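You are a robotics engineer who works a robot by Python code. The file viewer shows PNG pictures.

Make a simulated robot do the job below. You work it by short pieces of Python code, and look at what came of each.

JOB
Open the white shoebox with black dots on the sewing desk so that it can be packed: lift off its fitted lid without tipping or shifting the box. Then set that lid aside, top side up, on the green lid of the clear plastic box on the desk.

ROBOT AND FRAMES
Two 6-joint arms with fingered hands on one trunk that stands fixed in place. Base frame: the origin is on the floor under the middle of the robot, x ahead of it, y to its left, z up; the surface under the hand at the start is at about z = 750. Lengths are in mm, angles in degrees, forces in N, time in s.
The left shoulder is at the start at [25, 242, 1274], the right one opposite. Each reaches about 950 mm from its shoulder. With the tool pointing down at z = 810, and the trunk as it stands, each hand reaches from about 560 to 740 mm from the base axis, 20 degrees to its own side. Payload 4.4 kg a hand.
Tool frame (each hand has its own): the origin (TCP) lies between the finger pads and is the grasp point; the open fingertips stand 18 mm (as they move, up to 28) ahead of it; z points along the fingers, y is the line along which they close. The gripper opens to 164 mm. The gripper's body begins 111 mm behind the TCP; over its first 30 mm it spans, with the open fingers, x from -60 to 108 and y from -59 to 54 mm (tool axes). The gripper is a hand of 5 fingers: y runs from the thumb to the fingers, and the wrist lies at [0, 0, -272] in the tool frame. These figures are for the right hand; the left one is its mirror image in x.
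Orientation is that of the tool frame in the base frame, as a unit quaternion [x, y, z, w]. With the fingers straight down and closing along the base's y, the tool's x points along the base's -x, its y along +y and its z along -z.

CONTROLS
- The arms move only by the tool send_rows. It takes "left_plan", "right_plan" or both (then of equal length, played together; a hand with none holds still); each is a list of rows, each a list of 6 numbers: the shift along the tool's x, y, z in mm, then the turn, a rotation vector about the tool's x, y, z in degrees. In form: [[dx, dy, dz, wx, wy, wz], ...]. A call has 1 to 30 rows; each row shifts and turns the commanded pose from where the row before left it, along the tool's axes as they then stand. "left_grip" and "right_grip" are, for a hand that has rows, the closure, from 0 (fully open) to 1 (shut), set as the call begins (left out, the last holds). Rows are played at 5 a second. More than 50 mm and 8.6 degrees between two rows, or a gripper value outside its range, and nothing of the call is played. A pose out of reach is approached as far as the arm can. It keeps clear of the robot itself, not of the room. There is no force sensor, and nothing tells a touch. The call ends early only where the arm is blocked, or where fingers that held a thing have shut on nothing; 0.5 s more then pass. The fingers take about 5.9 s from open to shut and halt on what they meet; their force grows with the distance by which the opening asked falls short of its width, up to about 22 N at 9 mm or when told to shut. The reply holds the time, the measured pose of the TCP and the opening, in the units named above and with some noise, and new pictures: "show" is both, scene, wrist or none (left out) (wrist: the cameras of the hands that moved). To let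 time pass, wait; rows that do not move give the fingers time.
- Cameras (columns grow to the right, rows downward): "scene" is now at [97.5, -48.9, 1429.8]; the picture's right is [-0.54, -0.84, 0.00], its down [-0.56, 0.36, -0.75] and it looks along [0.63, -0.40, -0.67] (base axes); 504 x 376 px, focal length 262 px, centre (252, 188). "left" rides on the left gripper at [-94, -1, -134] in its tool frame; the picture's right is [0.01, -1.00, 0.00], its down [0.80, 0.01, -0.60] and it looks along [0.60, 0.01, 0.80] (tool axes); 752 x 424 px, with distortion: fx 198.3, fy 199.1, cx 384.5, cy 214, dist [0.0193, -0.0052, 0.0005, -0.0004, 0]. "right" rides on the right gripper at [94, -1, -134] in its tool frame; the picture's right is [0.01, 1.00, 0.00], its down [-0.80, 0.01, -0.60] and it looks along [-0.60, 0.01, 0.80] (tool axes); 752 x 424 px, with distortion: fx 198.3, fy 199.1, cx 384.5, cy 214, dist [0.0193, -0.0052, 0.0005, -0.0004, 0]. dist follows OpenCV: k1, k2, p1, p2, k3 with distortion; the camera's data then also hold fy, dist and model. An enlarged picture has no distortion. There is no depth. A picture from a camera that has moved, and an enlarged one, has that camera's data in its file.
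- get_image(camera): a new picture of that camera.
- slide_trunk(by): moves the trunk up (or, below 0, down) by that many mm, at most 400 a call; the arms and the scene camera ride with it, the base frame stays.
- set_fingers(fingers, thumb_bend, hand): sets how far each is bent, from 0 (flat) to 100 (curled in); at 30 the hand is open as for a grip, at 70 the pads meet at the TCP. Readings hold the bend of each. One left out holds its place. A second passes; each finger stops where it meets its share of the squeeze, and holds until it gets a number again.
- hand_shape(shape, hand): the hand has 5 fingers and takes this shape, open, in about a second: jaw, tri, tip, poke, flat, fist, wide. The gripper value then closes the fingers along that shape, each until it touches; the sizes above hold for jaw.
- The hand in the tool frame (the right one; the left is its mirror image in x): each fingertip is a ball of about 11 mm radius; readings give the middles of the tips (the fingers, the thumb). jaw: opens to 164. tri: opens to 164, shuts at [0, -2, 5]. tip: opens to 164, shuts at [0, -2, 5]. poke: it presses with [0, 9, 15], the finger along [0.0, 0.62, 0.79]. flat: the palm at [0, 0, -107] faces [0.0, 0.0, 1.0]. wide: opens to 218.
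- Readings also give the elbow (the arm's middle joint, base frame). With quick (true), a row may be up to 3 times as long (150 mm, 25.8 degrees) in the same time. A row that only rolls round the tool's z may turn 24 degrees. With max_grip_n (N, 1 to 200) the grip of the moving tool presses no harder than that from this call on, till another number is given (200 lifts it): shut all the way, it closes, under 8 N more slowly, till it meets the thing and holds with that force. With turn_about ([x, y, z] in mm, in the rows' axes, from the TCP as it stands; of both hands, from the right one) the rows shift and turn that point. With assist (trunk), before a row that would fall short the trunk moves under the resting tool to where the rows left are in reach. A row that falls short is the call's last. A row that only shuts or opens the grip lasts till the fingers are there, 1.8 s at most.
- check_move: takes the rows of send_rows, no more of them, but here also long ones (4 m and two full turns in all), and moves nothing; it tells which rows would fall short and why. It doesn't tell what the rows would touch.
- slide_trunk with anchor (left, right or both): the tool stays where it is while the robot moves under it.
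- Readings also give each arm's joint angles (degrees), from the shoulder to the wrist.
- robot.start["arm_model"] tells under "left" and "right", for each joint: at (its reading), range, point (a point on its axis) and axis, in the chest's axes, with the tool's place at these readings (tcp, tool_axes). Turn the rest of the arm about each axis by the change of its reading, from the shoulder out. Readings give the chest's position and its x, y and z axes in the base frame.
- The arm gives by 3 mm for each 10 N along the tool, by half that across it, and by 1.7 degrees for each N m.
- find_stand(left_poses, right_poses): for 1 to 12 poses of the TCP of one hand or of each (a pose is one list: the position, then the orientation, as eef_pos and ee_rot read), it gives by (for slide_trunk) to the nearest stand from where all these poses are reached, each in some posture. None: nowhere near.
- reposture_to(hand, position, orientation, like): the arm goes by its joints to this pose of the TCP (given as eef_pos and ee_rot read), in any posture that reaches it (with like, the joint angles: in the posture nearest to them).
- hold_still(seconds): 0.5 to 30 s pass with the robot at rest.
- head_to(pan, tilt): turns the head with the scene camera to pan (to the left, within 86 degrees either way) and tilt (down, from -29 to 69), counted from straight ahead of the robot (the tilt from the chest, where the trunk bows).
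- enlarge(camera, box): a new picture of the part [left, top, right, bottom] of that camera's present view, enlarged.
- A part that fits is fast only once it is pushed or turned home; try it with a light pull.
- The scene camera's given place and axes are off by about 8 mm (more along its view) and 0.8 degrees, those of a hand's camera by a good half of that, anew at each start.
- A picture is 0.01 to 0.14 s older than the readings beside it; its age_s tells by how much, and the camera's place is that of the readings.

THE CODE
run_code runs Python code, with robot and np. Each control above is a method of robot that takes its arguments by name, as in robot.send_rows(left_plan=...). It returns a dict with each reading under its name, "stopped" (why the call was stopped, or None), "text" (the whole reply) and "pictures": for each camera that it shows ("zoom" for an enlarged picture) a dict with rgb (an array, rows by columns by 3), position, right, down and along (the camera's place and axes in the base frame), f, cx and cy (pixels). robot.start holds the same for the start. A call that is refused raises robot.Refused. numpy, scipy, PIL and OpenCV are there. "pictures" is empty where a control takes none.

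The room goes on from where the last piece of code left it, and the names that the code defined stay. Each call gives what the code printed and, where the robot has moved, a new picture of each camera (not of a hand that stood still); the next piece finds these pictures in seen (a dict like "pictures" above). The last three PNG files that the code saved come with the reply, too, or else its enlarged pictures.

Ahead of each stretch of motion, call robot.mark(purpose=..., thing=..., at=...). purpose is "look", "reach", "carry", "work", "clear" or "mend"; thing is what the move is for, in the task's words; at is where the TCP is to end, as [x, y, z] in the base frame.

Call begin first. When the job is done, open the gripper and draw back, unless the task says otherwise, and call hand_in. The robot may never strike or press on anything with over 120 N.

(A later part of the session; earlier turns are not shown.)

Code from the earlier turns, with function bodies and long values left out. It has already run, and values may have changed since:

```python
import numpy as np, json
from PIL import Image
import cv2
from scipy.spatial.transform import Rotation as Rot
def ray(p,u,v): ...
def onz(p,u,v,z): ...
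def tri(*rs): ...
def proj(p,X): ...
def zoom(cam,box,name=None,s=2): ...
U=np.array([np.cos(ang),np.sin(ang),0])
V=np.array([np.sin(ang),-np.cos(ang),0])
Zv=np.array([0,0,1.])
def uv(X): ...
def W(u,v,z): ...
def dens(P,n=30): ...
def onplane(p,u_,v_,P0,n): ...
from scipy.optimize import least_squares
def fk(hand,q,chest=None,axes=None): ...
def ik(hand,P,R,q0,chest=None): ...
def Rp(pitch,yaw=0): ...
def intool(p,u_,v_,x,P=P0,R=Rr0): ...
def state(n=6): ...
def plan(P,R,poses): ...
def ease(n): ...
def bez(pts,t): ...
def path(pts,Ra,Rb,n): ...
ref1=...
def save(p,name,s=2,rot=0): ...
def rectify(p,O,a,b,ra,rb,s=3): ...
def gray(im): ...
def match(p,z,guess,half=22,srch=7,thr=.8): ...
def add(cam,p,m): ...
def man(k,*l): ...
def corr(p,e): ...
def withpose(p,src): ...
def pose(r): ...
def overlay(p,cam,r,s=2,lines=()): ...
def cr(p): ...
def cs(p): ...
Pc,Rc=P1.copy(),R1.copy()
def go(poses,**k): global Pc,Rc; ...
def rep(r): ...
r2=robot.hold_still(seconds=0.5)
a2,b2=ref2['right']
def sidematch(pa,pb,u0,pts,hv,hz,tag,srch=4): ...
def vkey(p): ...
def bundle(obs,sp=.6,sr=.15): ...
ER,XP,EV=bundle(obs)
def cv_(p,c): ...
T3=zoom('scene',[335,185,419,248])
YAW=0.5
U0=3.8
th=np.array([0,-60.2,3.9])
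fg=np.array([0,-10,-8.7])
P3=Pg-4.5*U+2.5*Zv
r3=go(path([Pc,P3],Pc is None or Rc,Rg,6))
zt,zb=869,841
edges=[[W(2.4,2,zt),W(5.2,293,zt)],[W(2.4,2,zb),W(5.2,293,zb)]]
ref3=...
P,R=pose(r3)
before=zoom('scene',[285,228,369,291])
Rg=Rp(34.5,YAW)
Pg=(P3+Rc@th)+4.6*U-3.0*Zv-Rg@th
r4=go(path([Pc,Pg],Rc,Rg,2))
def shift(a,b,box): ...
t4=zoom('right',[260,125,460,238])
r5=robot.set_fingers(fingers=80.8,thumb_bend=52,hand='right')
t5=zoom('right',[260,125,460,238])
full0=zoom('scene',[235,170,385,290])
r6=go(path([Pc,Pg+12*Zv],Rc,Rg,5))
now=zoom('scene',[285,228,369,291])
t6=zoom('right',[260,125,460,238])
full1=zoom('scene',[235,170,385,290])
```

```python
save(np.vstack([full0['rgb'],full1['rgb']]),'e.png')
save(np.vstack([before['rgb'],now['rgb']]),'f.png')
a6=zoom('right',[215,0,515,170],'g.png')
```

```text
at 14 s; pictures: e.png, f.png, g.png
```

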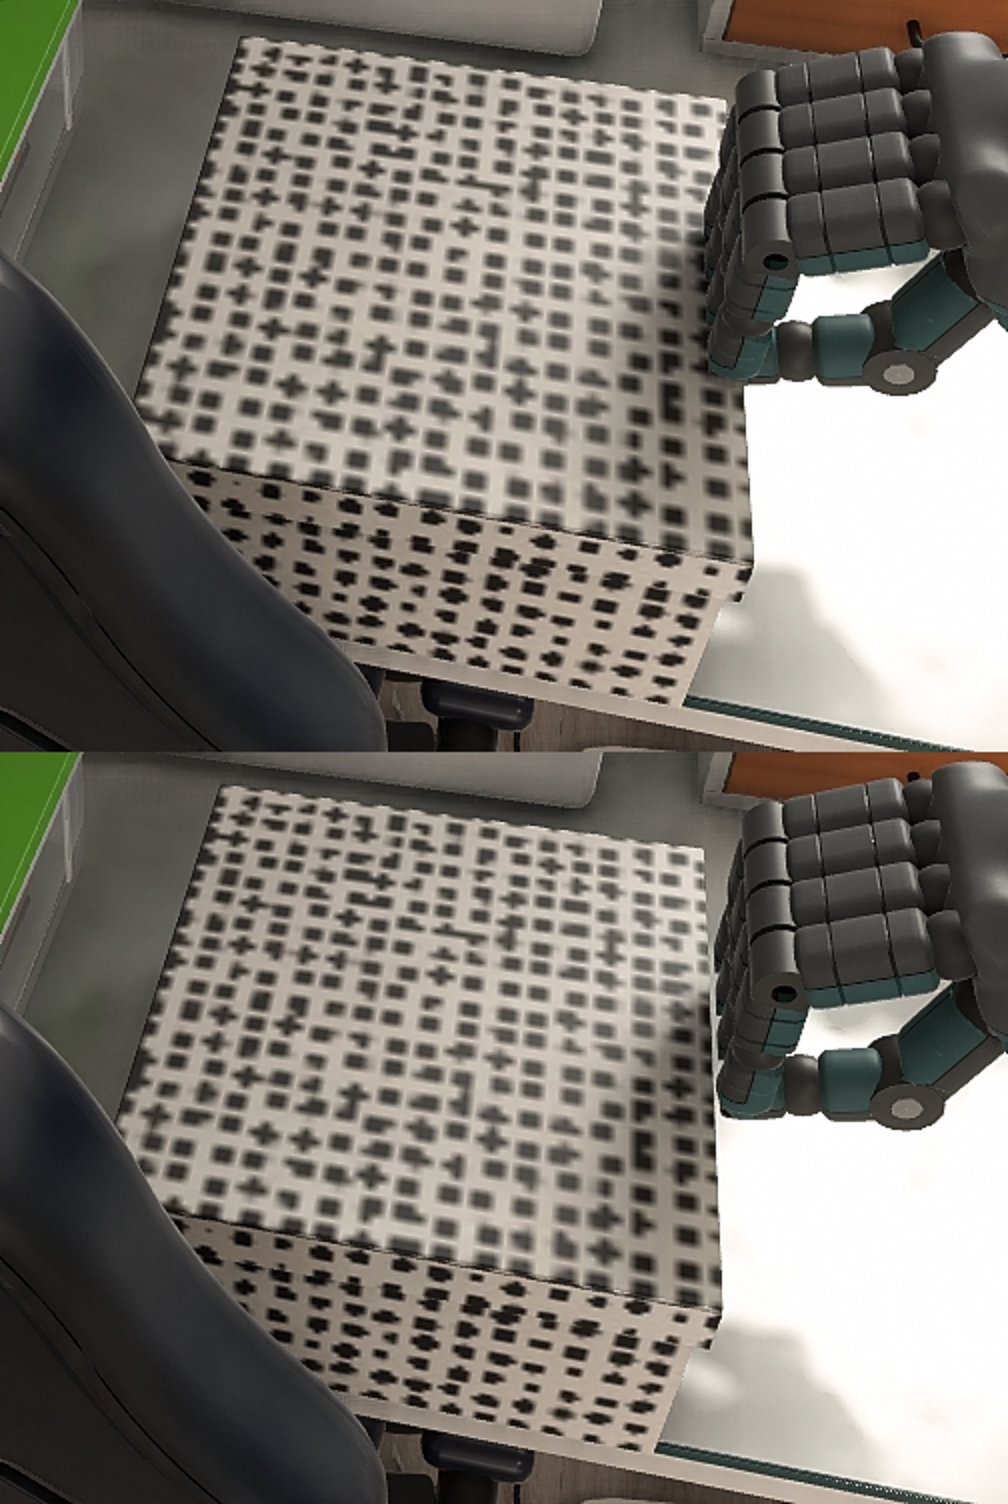

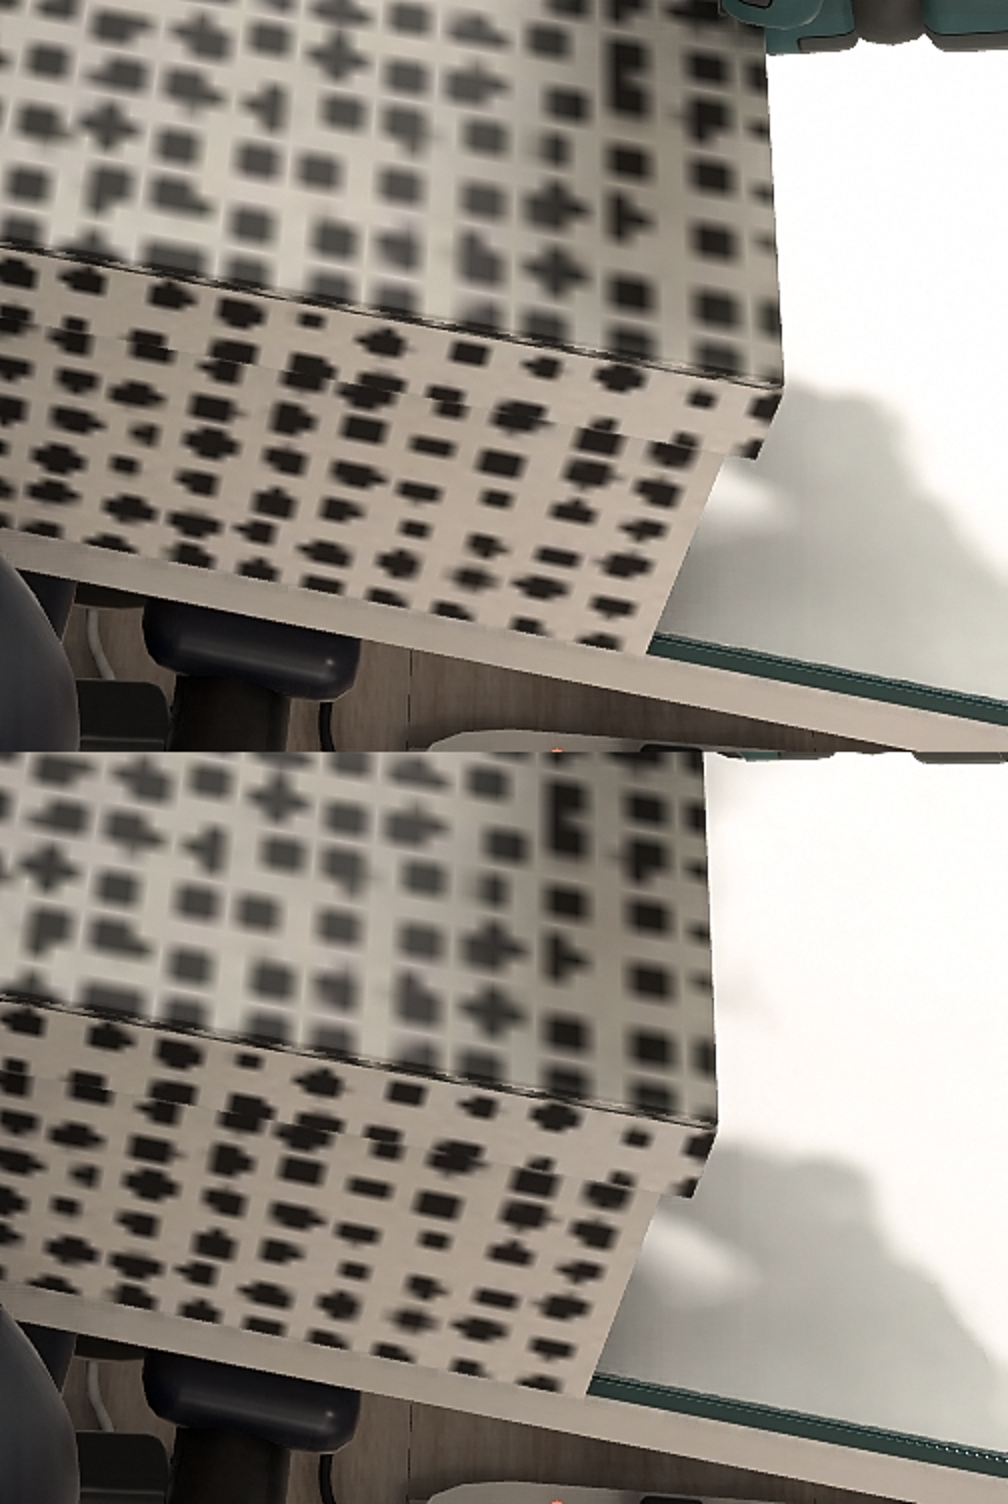

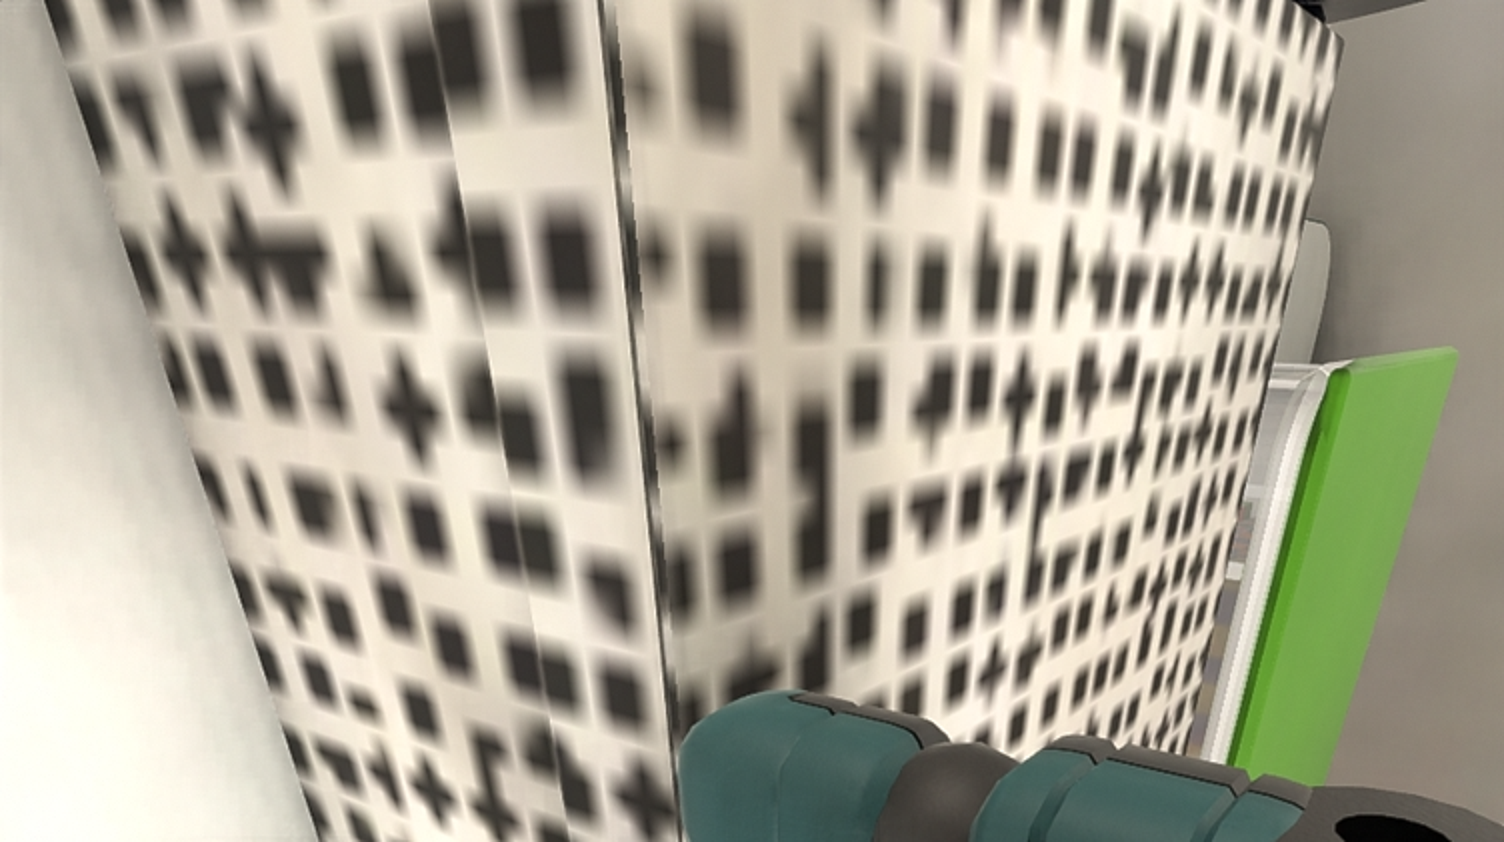

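```python
def sub(ta,tb,s,srch):
    c=cv2.matchTemplate(gray(tb),gray(ta),cv2.TM_CCOEFF_NORMED);_,m,_,(i,j)=cv2.minMaxLoc(c)
    if not(0<i<c.shape[1]-1 and 0<j<c.shape[0]-1): return np.array([np.nan]*3)
    di=.5*(c[j,i-1]-c[j,i+1])/(c[j,i-1]-2*m+c[j,i+1]);dj=.5*(c[j-1,i]-c[j+1,i])/(c[j-1,i]-2*m+c[j+1,i])
    return np.array([(i+di)/s-srch,(j+dj)/s-srch,m])
def disp(pa,pb,O,a,b,ha,hb,guess=np.zeros(3),srch=5,s=5):
    ta=rectify(pa,O,a,b,(-ha,ha+.01),(-hb,hb+.01),s);tb=rectify(pb,O+guess,a,b,(-ha-srch,ha+srch+.01),(-hb-srch,hb+srch+.01),s)
    return sub(ta,tb,s,srch)+[guess@a,guess@b,0]
nows=[zoom('scene',[285,228,369,291]) for _ in range(2)];nowB=zoom('scene',[245,205,365,295])
print([vkey(p) for p in (before,now,nows[0],ref1['scene'][1],full0)])
with np.printoptions(precision=2):
  for pa,pb,g_ in((before,nows[0],13),(before,nows[1],13),(ref1['scene'][1],nowB,13),(ref1['scene'][1],full0,1)):
    pa_,pb_=cs(pa),cs(withpose(pb,pa))
    for u_ in(35,85,135):
        print(u_,'top',disp(pa_,pb_,W(u_,25,869),U,V,24,17,g_*U),'skirt',disp(pa_,pb_,W(u_,2,854),U,Zv,24,9,g_*U),'wall hi',disp(pa_,pb_,W(u_,6.5,812),U,Zv,24,17,g_*U),'lo',disp(pa_,pb_,W(u_,6.5,775),U,Zv,24,17,g_*U))
    print()
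  pa_,pb_=cr(ref3['right'][0]),cr(a6)
  for v_ in(55,75):
    print('skirt',disp(pa_,pb_,W(3,v_,854),V,Zv,14,9,13.5*U),'wall',disp(pa_,pb_,W(7.3,v_,820),V,Zv,14,13,13.5*U))
  pa_,pb_=cr(ref3['right'][1]),cr(t6)
  for v_ in(118,):
    print('skirt',disp(pa_,pb_,W(3.6,v_,854),V,Zv,12,9,13.5*U),'wall',disp(pa_,pb_,W(7.9,v_+12,822),V,Zv,10,11,13.5*U))
zoom('scene',[325,245,365,285],'a.png');zoom('right',[320,255,400,305],'b.png');
```

```text
[(np.float64(96.2), np.float64(-51.2), np.float64(1429.7)), (np.float64(96.3), np.float64(-51.3), np.float64(1429.7)), (np.float64(96.3), np.float64(-51.3), np.float64(1429.7)), (np.float64(95.9), np.float64(-51.4), np.float64(1429.8)), (np.float64(96.0), np.float64(-51.4), np.float64(1429.7))]
35 top [13.36  0.13  0.99] skirt [13.34  0.13  1.  ] wall hi [13.64 -0.8   1.  ] lo [13.64 -0.85  1.  ]
85 top [13.4  -0.06  1.  ] skirt [13.32 -0.08  1.  ] wall hi [13.74 -0.62  1.  ] lo [13.74 -0.65  1.  ]
135 top [12.56 -0.11  0.86] skirt [12.84 -0.3   0.69] wall hi [13.67 -0.38  0.63] lo [13.82 -0.49  0.68]

35 top [13.35  0.13  0.99] skirt [13.34  0.13  1.  ] wall hi [13.64 -0.8   1.  ] lo [13.64 -0.85  1.  ]
85 top [13.4  -0.06  1.  ] skirt [13.32 -0.08  1.  ] wall hi [13.74 -0.63  1.  ] lo [13.74 -0.65  1.  ]
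135 top [12.56 -0.11  0.86] skirt [12.84 -0.3   0.69] wall hi [13.67 -0.38  0.63] lo [13.82 -0.49  0.68]

35 top [13.02  0.12  0.95] skirt [13.09  0.12  1.  ] wall hi [13.43 -0.8   1.  ] lo [13.44 -0.85  1.  ]
85 top [13.18 -0.03  0.99] skirt [13.1  -0.08  1.  ] wall hi [13.53 -0.61  1.  ] lo [13.54 -0.63  1.  ]
135 top [13.18 -0.19  1.  ] skirt [13.11 -0.28  1.  ] wall hi [13.59 -0.41  1.  ] lo [13.61 -0.44  1.  ]

35 top [1.04 0.69 0.97] skirt [1.2  0.91 1.  ] wall hi [ 1.22 -0.06  1.  ] lo [ 1.23 -0.07  1.  ]
85 top [1.15 0.45 0.99] skirt [1.12 0.59 1.  ] wall hi [ 1.24 -0.04  1.  ] lo [ 1.23 -0.04  1.  ]
135 top [1.18 0.21 1.  ] skirt [1.07 0.28 1.  ] wall hi [ 1.24 -0.02  1.  ] lo [ 1.23 -0.01  1.  ]

skirt [0.76 1.   1.  ] wall [-0.12  1.38  1.  ]
skirt [0.6  1.08 1.  ] wall [-0.21  1.32  1.  ]
skirt [0.23 1.15 1.  ] wall [-0.63  1.14  0.95]
at 14 s; pictures: a.png, b.png
```

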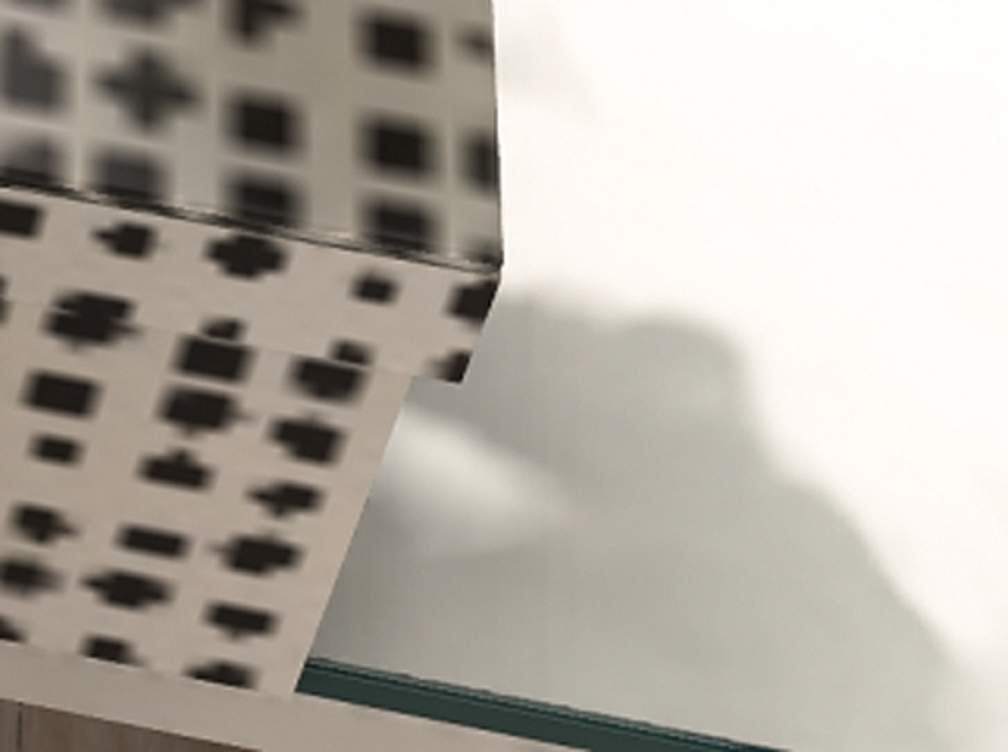

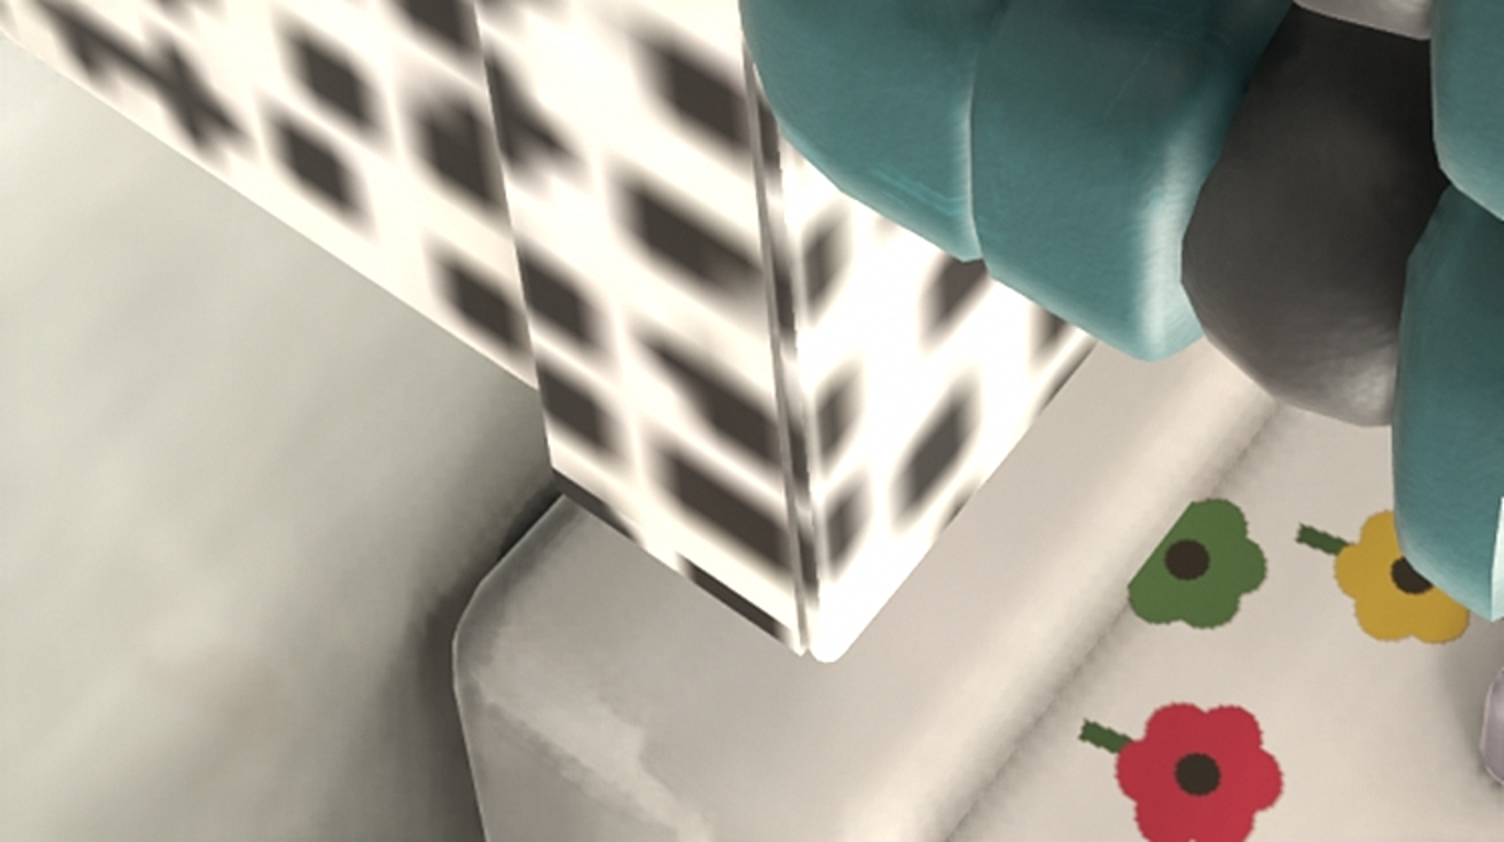

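```python
X,e=tri(ray(cs(T3),625/2,561/2),ray(cr(b2),222/2,592/2));P,R=pose(r2);d_=R.T@(X-P);print('disc',d_,e,np.degrees(np.arctan2(-60-d_[1],3.7-d_[2])))
Rh=Rp(47,0.3)
robot.mark(purpose='mend',thing='lid of the white shoebox with black dots',at=(W(7.7,148,829.3)-Rh@np.array([0,-72.5,4])).round(1).tolist())
r=robot.set_fingers(fingers=80,thumb_bend=42,hand='right');rep(r)
th2=np.array(r['right_fingertips'][4]);th2[0]=0;fg2=np.mean(r['right_fingertips'][:4],0)
Ph=W(5.7,148,829.6)-Rh@th2
print('fingers at hook',uv(Ph+Rh@fg2))
def tpath(pts,Ra,Rb,n,tip): return [(p-R@tip,R) for p,R in path(pts,Ra,Rb,n)]
poses=tpath([Pc+Rc@th2,W(-3,148,830),Ph+Rh@th2],Rc,Rh,6,th2)
for p,R in poses: print(uv(p+R@th2),uv(p+R@fg2))
ck=robot.check_move(right_plan=plan(Pc,Rc,poses+[(Ph+60*Zv,Rh)]))['text'];print(ck)
q=r['right_joint angles']
for dz in (0,30,60,80): q,e=ik('right',Ph+dz*Zv,Rh,q);print(dz,q,e)
```

```text
disc [ 17.2 -76.6 -60.5] [0.2, 0.2] 14.530776643412986
stopped None t 14.5 tcp [ 25.4 148.9 893.8] cmd [ 25.1 147.7 894.2] rot err [-0.1 -0.   0.2] width 60.8 bend [80.0, 42.0]
 tips tool [[43.6, -10.8, -10.3], [13.8, -10.3, -11.1], [-13.9, -10.6, -10.2], [-43.0, -10.9, -10.8], [0.5, -72.0, 2.8]] 
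 tips uvz [[10.5, 105.4, 890.8], [10.3, 135.2, 891.6], [11.1, 162.9, 890.8], [10.6, 192.0, 890.8], [-13.0, 148.5, 832.8]] 
 q [-25.0, 76.4, 0.0, 80.8, -32.3, 53.9, 80.6]
fingers at hook [ 41.4 147.7 881.2]
[-11.3 148.1 832.7] [ 13.7 147.7 890.3]
[ -7.7 148.  831.7] [ 19.6 147.7 888.3]
[ -3.4 148.  830.7] [ 26.5 147.7 885.9]
[  0.7 148.  830.1] [ 33.2 147.7 883.8]
[  3.9 148.  829.7] [ 38.5 147.7 882.1]
[  5.7 148.  829.6] [ 41.4 147.7 881.2]
every row is in reach
right fingertips at the last pose, as now bent (base frame): [[375.0, -503.0, 941.0], [396.0, -524.0, 941.0], [416.0, -544.0, 941.0], [436.0, -564.0, 941.0], [381.0, -559.0, 889.0]]
0 [-19.3  76.7   0.   88.9 -57.6  50.2 105. ] 3.092918145036155e-13
30 [-22.8  83.8   0.   91.4 -49.5  47.1 103.5] 2.985935362489307e-13
60 [-28.2  92.9   0.   93.3 -36.7  43.3  98. ] 3.299117006589894e-13
80 [-35.7 102.9   0.   94.  -18.9  39.9  86.9] 1.7003783271566498e-13
at 15 s; pictures: scene, right
```

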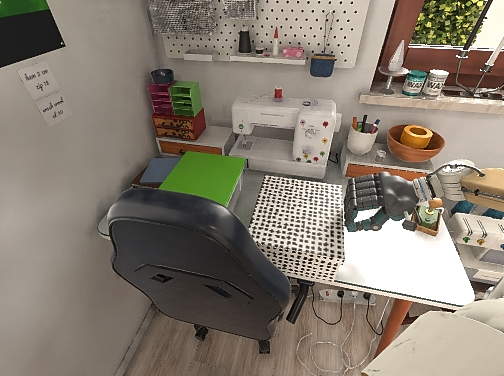

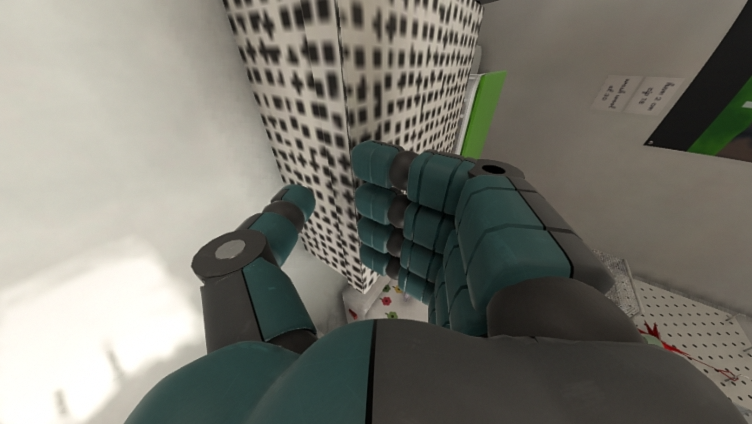

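```python
th2=np.array([0,-72,3.3])
base_near=nows[0]
def boxcheck(ref=None,g=0,lid=True):
    ref=base_near if ref is None else ref
    p=zoom('scene',[285,228,369,291]);pa_,pb_=cs(ref),cs(withpose(p,ref))
    with np.printoptions(precision=2):
        for u_ in(45,100): print(u_,'skirt',disp(pa_,pb_,W(u_,2,854),U,Zv,24,9,g*U) if lid else '','wall',disp(pa_,pb_,W(u_,6.5,785),U,Zv,24,22,g*U))
    return p
Th=W(7.3,148,829.7)
r7=go(tpath([Pc+Rc@th2,W(-3,148,830),Th],Rc,Rh,7,th2))
p7=boxcheck()
edges=[[W(16,2,zt),W(18,293,zt)],[W(16,2,zb),W(18,293,zb)]]
t7=zoom('right',[240,125,440,238]);Image.fromarray(overlay(t7,'r',r7,lines=edges)).save('a.png')
s7=zoom('scene',[315,180,399,243]);Image.fromarray(overlay(s7,'s',r7,lines=edges)).save('b.png')
```

```text
stopped None t 16.2 tcp [ 57.9 147.9 881.1] cmd [ 57.7 147.7 881.2] rot err [-0.1 -0.   0.1] width 61.0 bend [80.0, 42.0]
 tips tool [[43.6, -10.8, -10.3], [13.8, -10.3, -11.1], [-13.9, -10.6, -10.2], [-43.0, -10.9, -10.8], [0.5, -72.0, 2.8]] 
 tips uvz [[42.8, 104.3, 881.3], [42.7, 134.1, 882.2], [43.2, 161.8, 881.3], [42.7, 190.9, 881.5], [7.2, 147.5, 829.9]] 
 q [-20.2, 77.6, 0.0, 89.8, -56.4, 49.2, 104.8]
45 skirt [-0.25  0.01  1.  ] wall [-0.23  0.02  1.  ]
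100 skirt [-0.26  0.03  1.  ] wall [-0.23  0.03  1.  ]
at 16 s; pictures: scene, right, a.png, b.png
```

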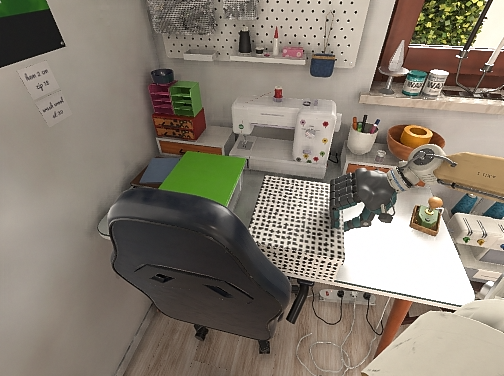

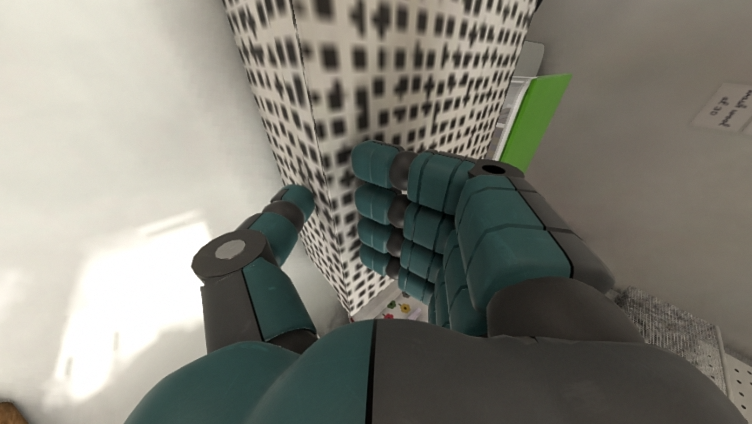

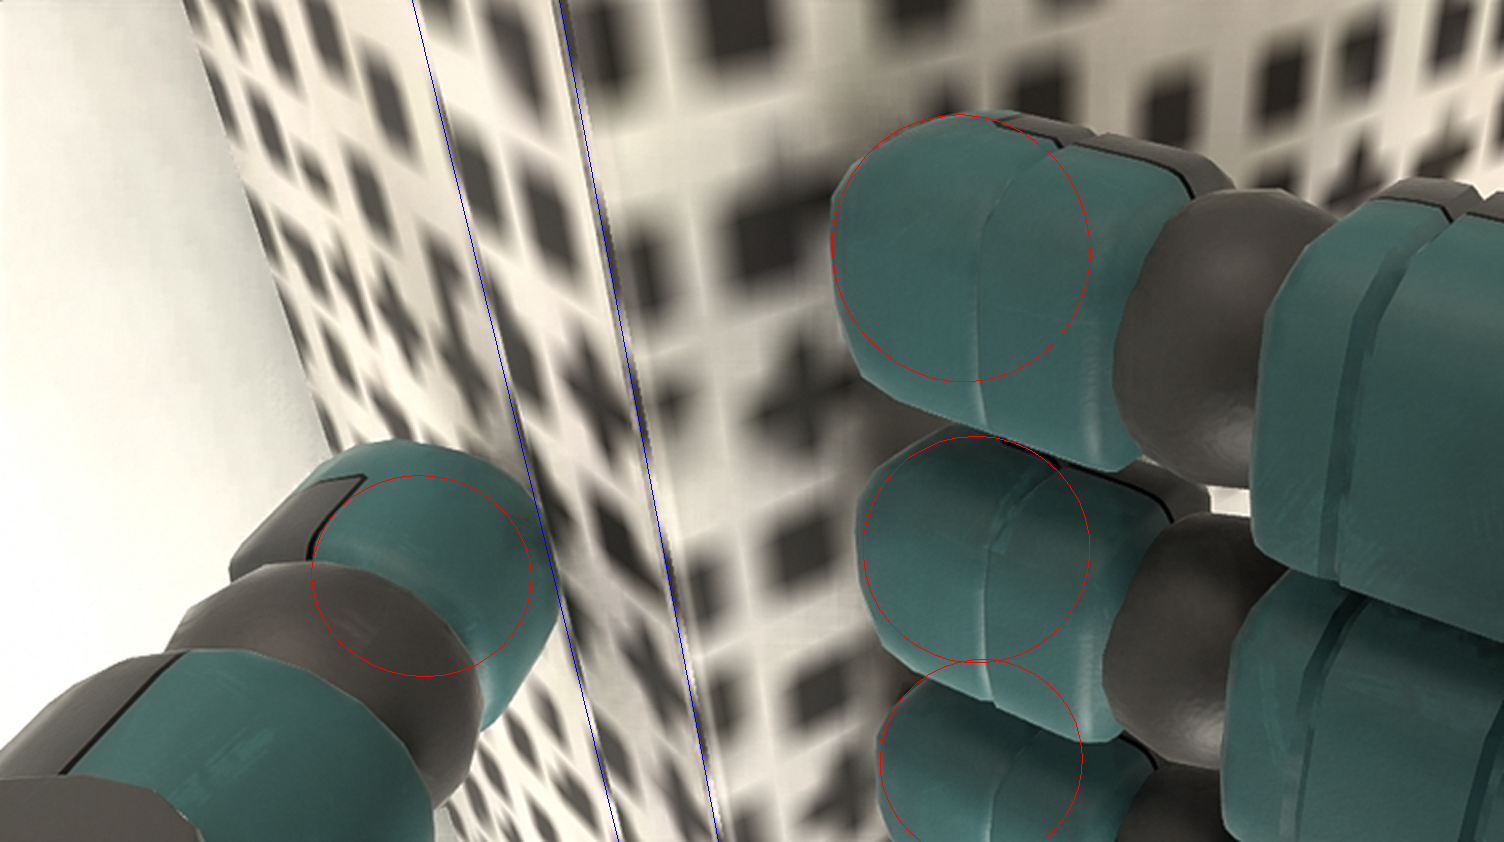

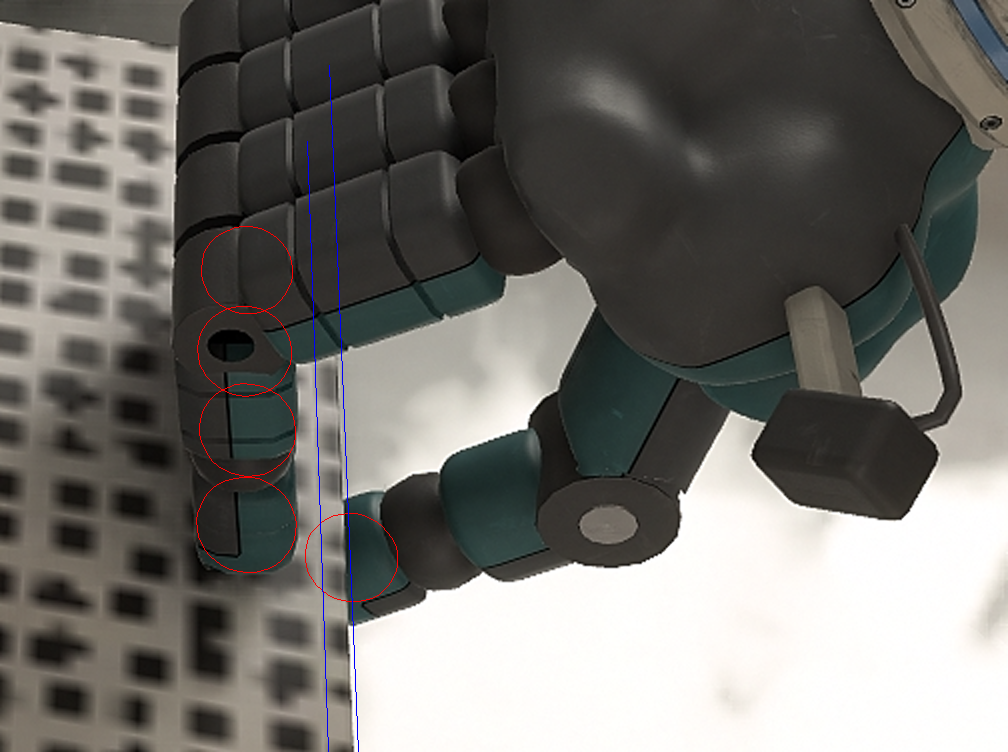

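```python
def bg(ref,p):
    pa_,pb_=cs(ref),cs(withpose(p,ref));X=onz(pa_,120,325,680)
    with np.printoptions(precision=2): print('  background',disp(pa_,pb_,X,U,V,30,16))
robot.mark(purpose='work',thing='lid of the white shoebox with black dots',at=(W(13,148,885)-Rh@th2).round(1).tolist())
r8=go(tpath([Th,W(8.5,148,831),W(8.5,148,845)],Rc,Rh,4,th2))
p8=boxcheck(lid=False);bg(base_near,p7);bg(base_near,p8)
t8=zoom('right',[240,125,440,238]);Image.fromarray(overlay(t8,'r',r8)).save('a.png')
save(p8,'b.png');f8=zoom('scene',[235,170,385,290],'c.png')
```

```text
stopped None t 17.5 tcp [ 59.  149.8 895.5] cmd [ 58.9 147.7 896.5] rot err [-0.1 -0.   0. ] width 61.0 bend [80.0, 42.0]
 tips tool [[43.6, -10.8, -10.3], [13.8, -10.3, -11.1], [-13.9, -10.6, -10.2], [-43.0, -10.9, -10.8], [0.5, -72.0, 2.8]] 
 tips uvz [[43.9, 106.3, 895.7], [43.8, 136.1, 896.6], [44.4, 163.8, 895.7], [43.9, 192.9, 895.9], [8.3, 149.5, 844.3]] 
 q [-21.6, 80.9, 0.0, 91.0, -53.0, 47.9, 104.5]
45 skirt  wall [-0.16 -0.04  1.  ]
100 skirt  wall [-0.15 -0.03  1.  ]
  background [-0.09  0.02  1.  ]
  background [-0.05 -0.02  1.  ]
at 17 s; pictures: scene, right, a.png, b.png, c.png
```

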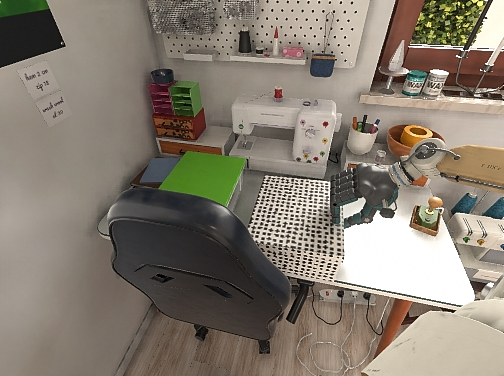

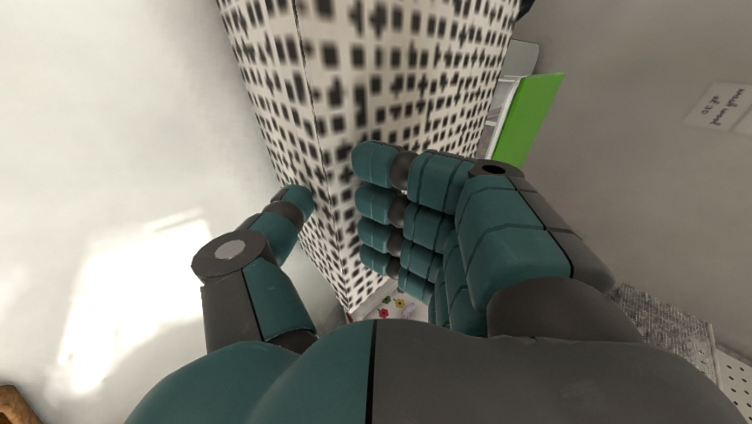

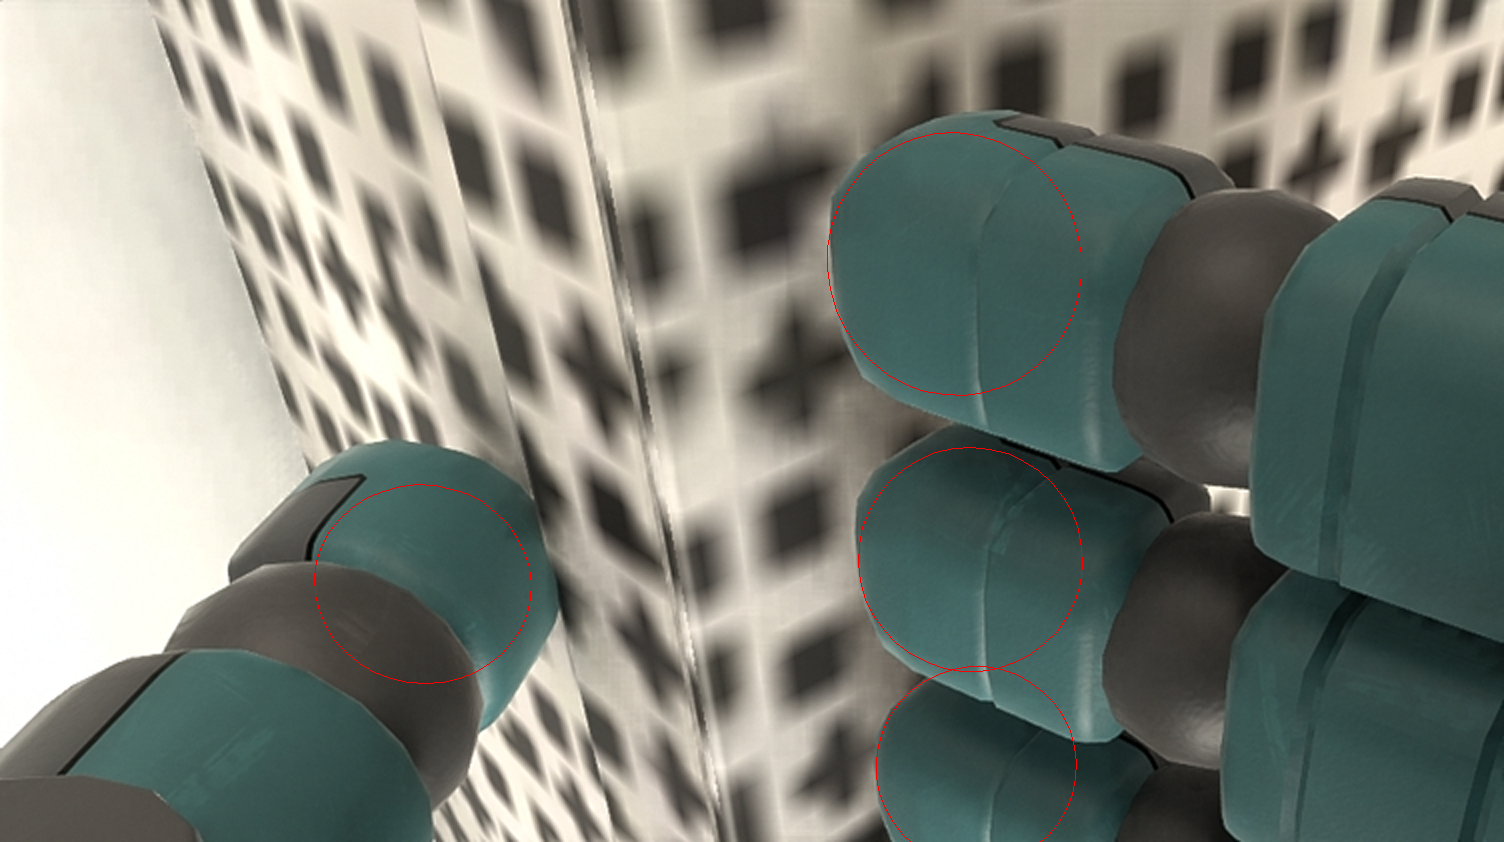

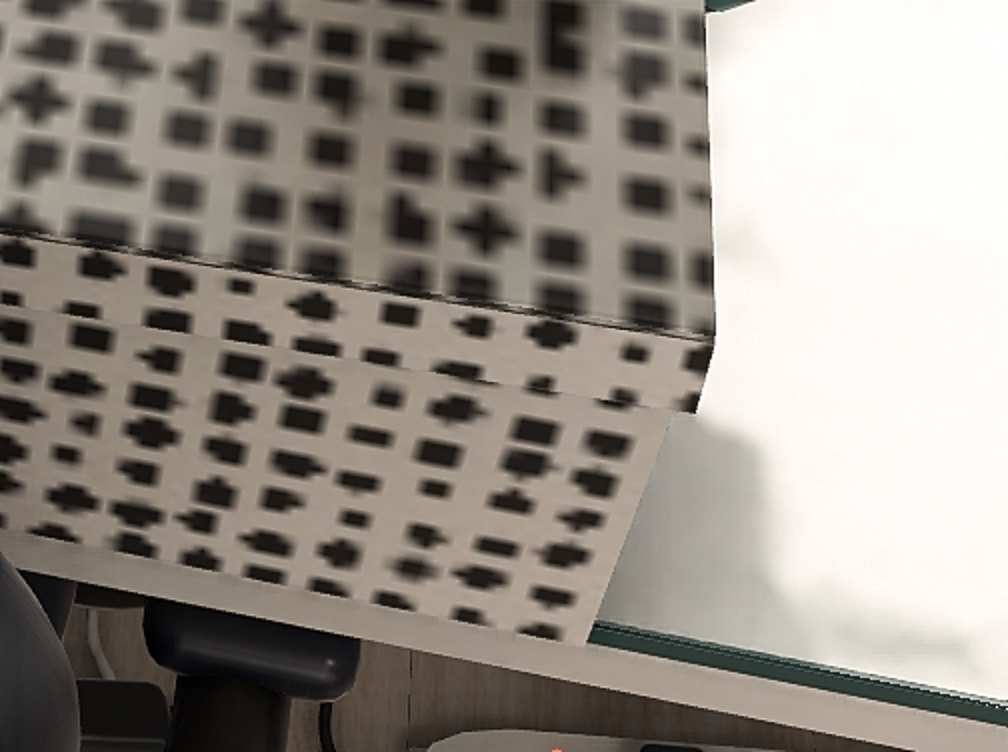

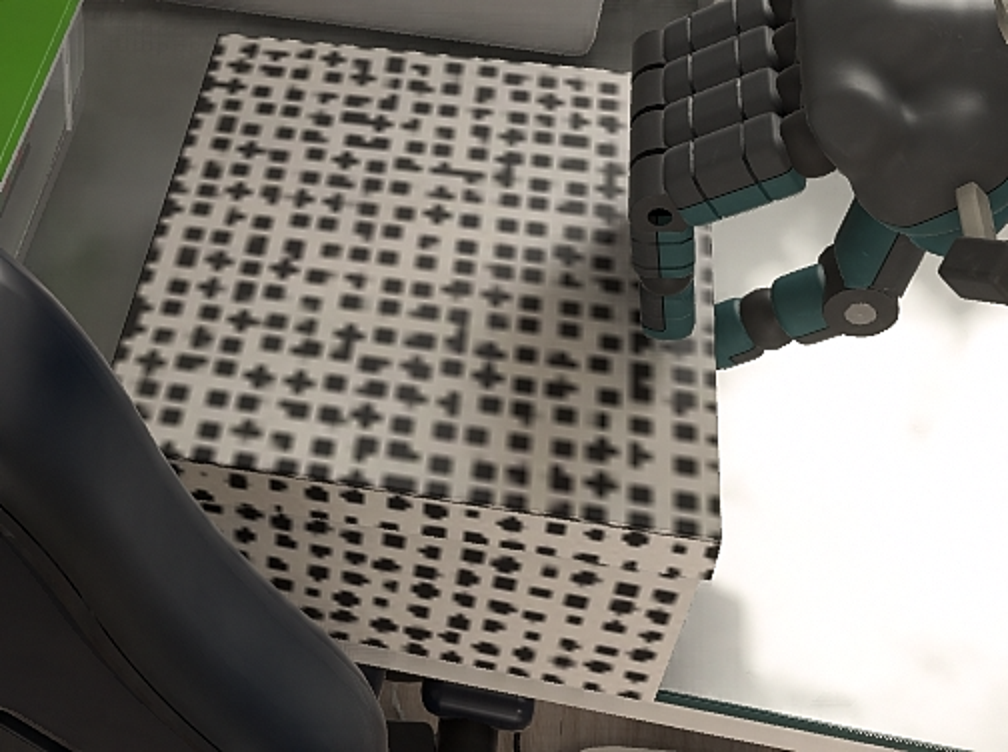

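```python
# lid model: texture from the first scene view, lid frame = its first pose (world coordinates then)
SREF=cv_(ref1['scene'][0],'s');SREF2=cv_(ref1['scene'][1],'s')
A0=W(3.8,148,841)   # middle of the right skirt's lower outer edge
def lidT(x):  # x: du,dv,dz of A0, tilt (right edge up), roll (near side up), yaw (ccw)
    R=Rot.from_rotvec(np.radians(x[5])*Zv).as_matrix()@Rot.from_rotvec(np.radians(x[4])*U).as_matrix()@Rot.from_rotvec(-np.radians(x[3])*V).as_matrix()
    return R,A0+x[0]*U+x[1]*V+x[2]*Zv-R@A0
def track(pics,x0,iters=3,verbose=True):
    x=np.array(x0,float)
    pat=[(W(a,b,869),U,V,20,20,SREF) for a in range(30,245,40) for b in range(28,275,40)]+[(W(a,2.2,854),U,Zv,22,9,SREF2) for a in range(35,200,40)]
    for it in range(iters):
        R,t=lidT(x);ob=[]
        for p in pics:
            Xs,px=[],[]
            for O,a,b,ha,hb,ref in pat:
                sr=6 if it==0 else 3
                c=proj(p,R@O+t)[0]
                if not(0<c[0]<p['rgb'].shape[1] and 0<c[1]<p['rgb'].shape[0]): continue
                ta=rectify(ref,O,a,b,(-ha,ha+.01),(-hb,hb+.01),2);tb=rectify(p,R@O+t,R@a,R@b,(-ha-sr,ha+sr+.01),(-hb-sr,hb+sr+.01),2)
                d=sub(ta,tb,2,sr)
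                if d[2]>.88: Xs.append(O);px.append(proj(p,R@(O+d[0]*a+d[1]*b)+t)[0])
            if Xs: ob.append((p,np.array(Xs),np.array(px)))
        if not ob: print('lost');return None
        def f(x):
            R,t=lidT(x);return np.concatenate([((proj(p,Xs@R.T+t)-px)/p['f']*np.linalg.norm(Xs@R.T+t-p['position'],axis=1)[:,None]).ravel() for p,Xs,px in ob])
        s=least_squares(f,x,loss='soft_l1',f_scale=.5);x=s.x
    if verbose:
        with np.printoptions(precision=2): print('lid A',uv(A0)+x[:3],'tilt,roll,yaw',x[3:],'n',[len(o[1]) for o in ob],'rms',round(float(np.sqrt(np.mean(s.fun**2))),2))
    return x
def css(p): return corr(p,ER['s']+EV[vkey(ref1['scene'][0])])
print(uv(lidT([0,0,0,3,0,0])[0]@W(260,148,841)+lidT([0,0,0,3,0,0])[1]),uv(lidT([0,0,0,0,3,0])[0]@W(4,2,841)+lidT([0,0,0,0,3,0])[1]))
track([css(full0)],[1,0,0,0,0,0]);track([css(full1)],[13,0,0,0,0,0]);x8=track([css(f8)],[14,0,14,3,0,0])
```

```text
[259.6 148.  827.6] [  4.    2.2 848.6]
lid A [  5.69 148.86 840.79] tilt,roll,yaw [-0.    0.05  0.29] n [43] rms 0.03
lid A [ 17.71 148.48 840.71] tilt,roll,yaw [-0.01 -0.01  0.2 ] n [45] rms 0.03
lid A [ 18.77 148.18 852.94] tilt,roll,yaw [ 3.03 -0.01 -0.12] n [41] rms 0.04
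at 17 s; pictures: none, as the robot has not moved
```

```python
pts=[(8.55,849),(8.7,855),(9.0,862),(9.6,869),(10.8,876),(12.4,882),(13.5,886)]
r9=go([(W(a,148,z)-Rh@th2,Rh) for a,z in pts])
p9=boxcheck(lid=False);bg(base_near,p9)
t9=zoom('right',[240,125,440,238]);Image.fromarray(overlay(t9,'r',r9)).save('a.png')
save(p9,'b.png');f9=zoom('scene',[230,160,390,285],'c.png')
x9=track([css(f9)],[20,0,53,12,0,0])
```

```text
stopped None t 20.0 tcp [ 63.7 147.8 936.2] cmd [ 63.9 147.7 937.5] rot err [-0.1 -0.   0. ] width 61.2 bend [80.0, 42.0]
 tips tool [[43.6, -10.8, -10.3], [13.8, -10.3, -11.1], [-13.9, -10.6, -10.2], [-43.0, -10.9, -10.8], [0.5, -72.0, 2.8]] 
 tips uvz [[48.5, 104.3, 936.4], [48.5, 134.1, 937.3], [49.0, 161.8, 936.4], [48.5, 190.9, 936.6], [13.0, 147.5, 885.0]] 
 q [-27.7, 92.3, 0.0, 94.4, -38.3, 42.5, 99.5]
45 skirt  wall [ 1.23 -0.16  1.  ]
100 skirt  wall [ 1.25 -0.13  1.  ]
  background [-0.11 -0.04  1.  ]
lost
at 20 s; pictures: scene, right, a.png, b.png, c.png
```

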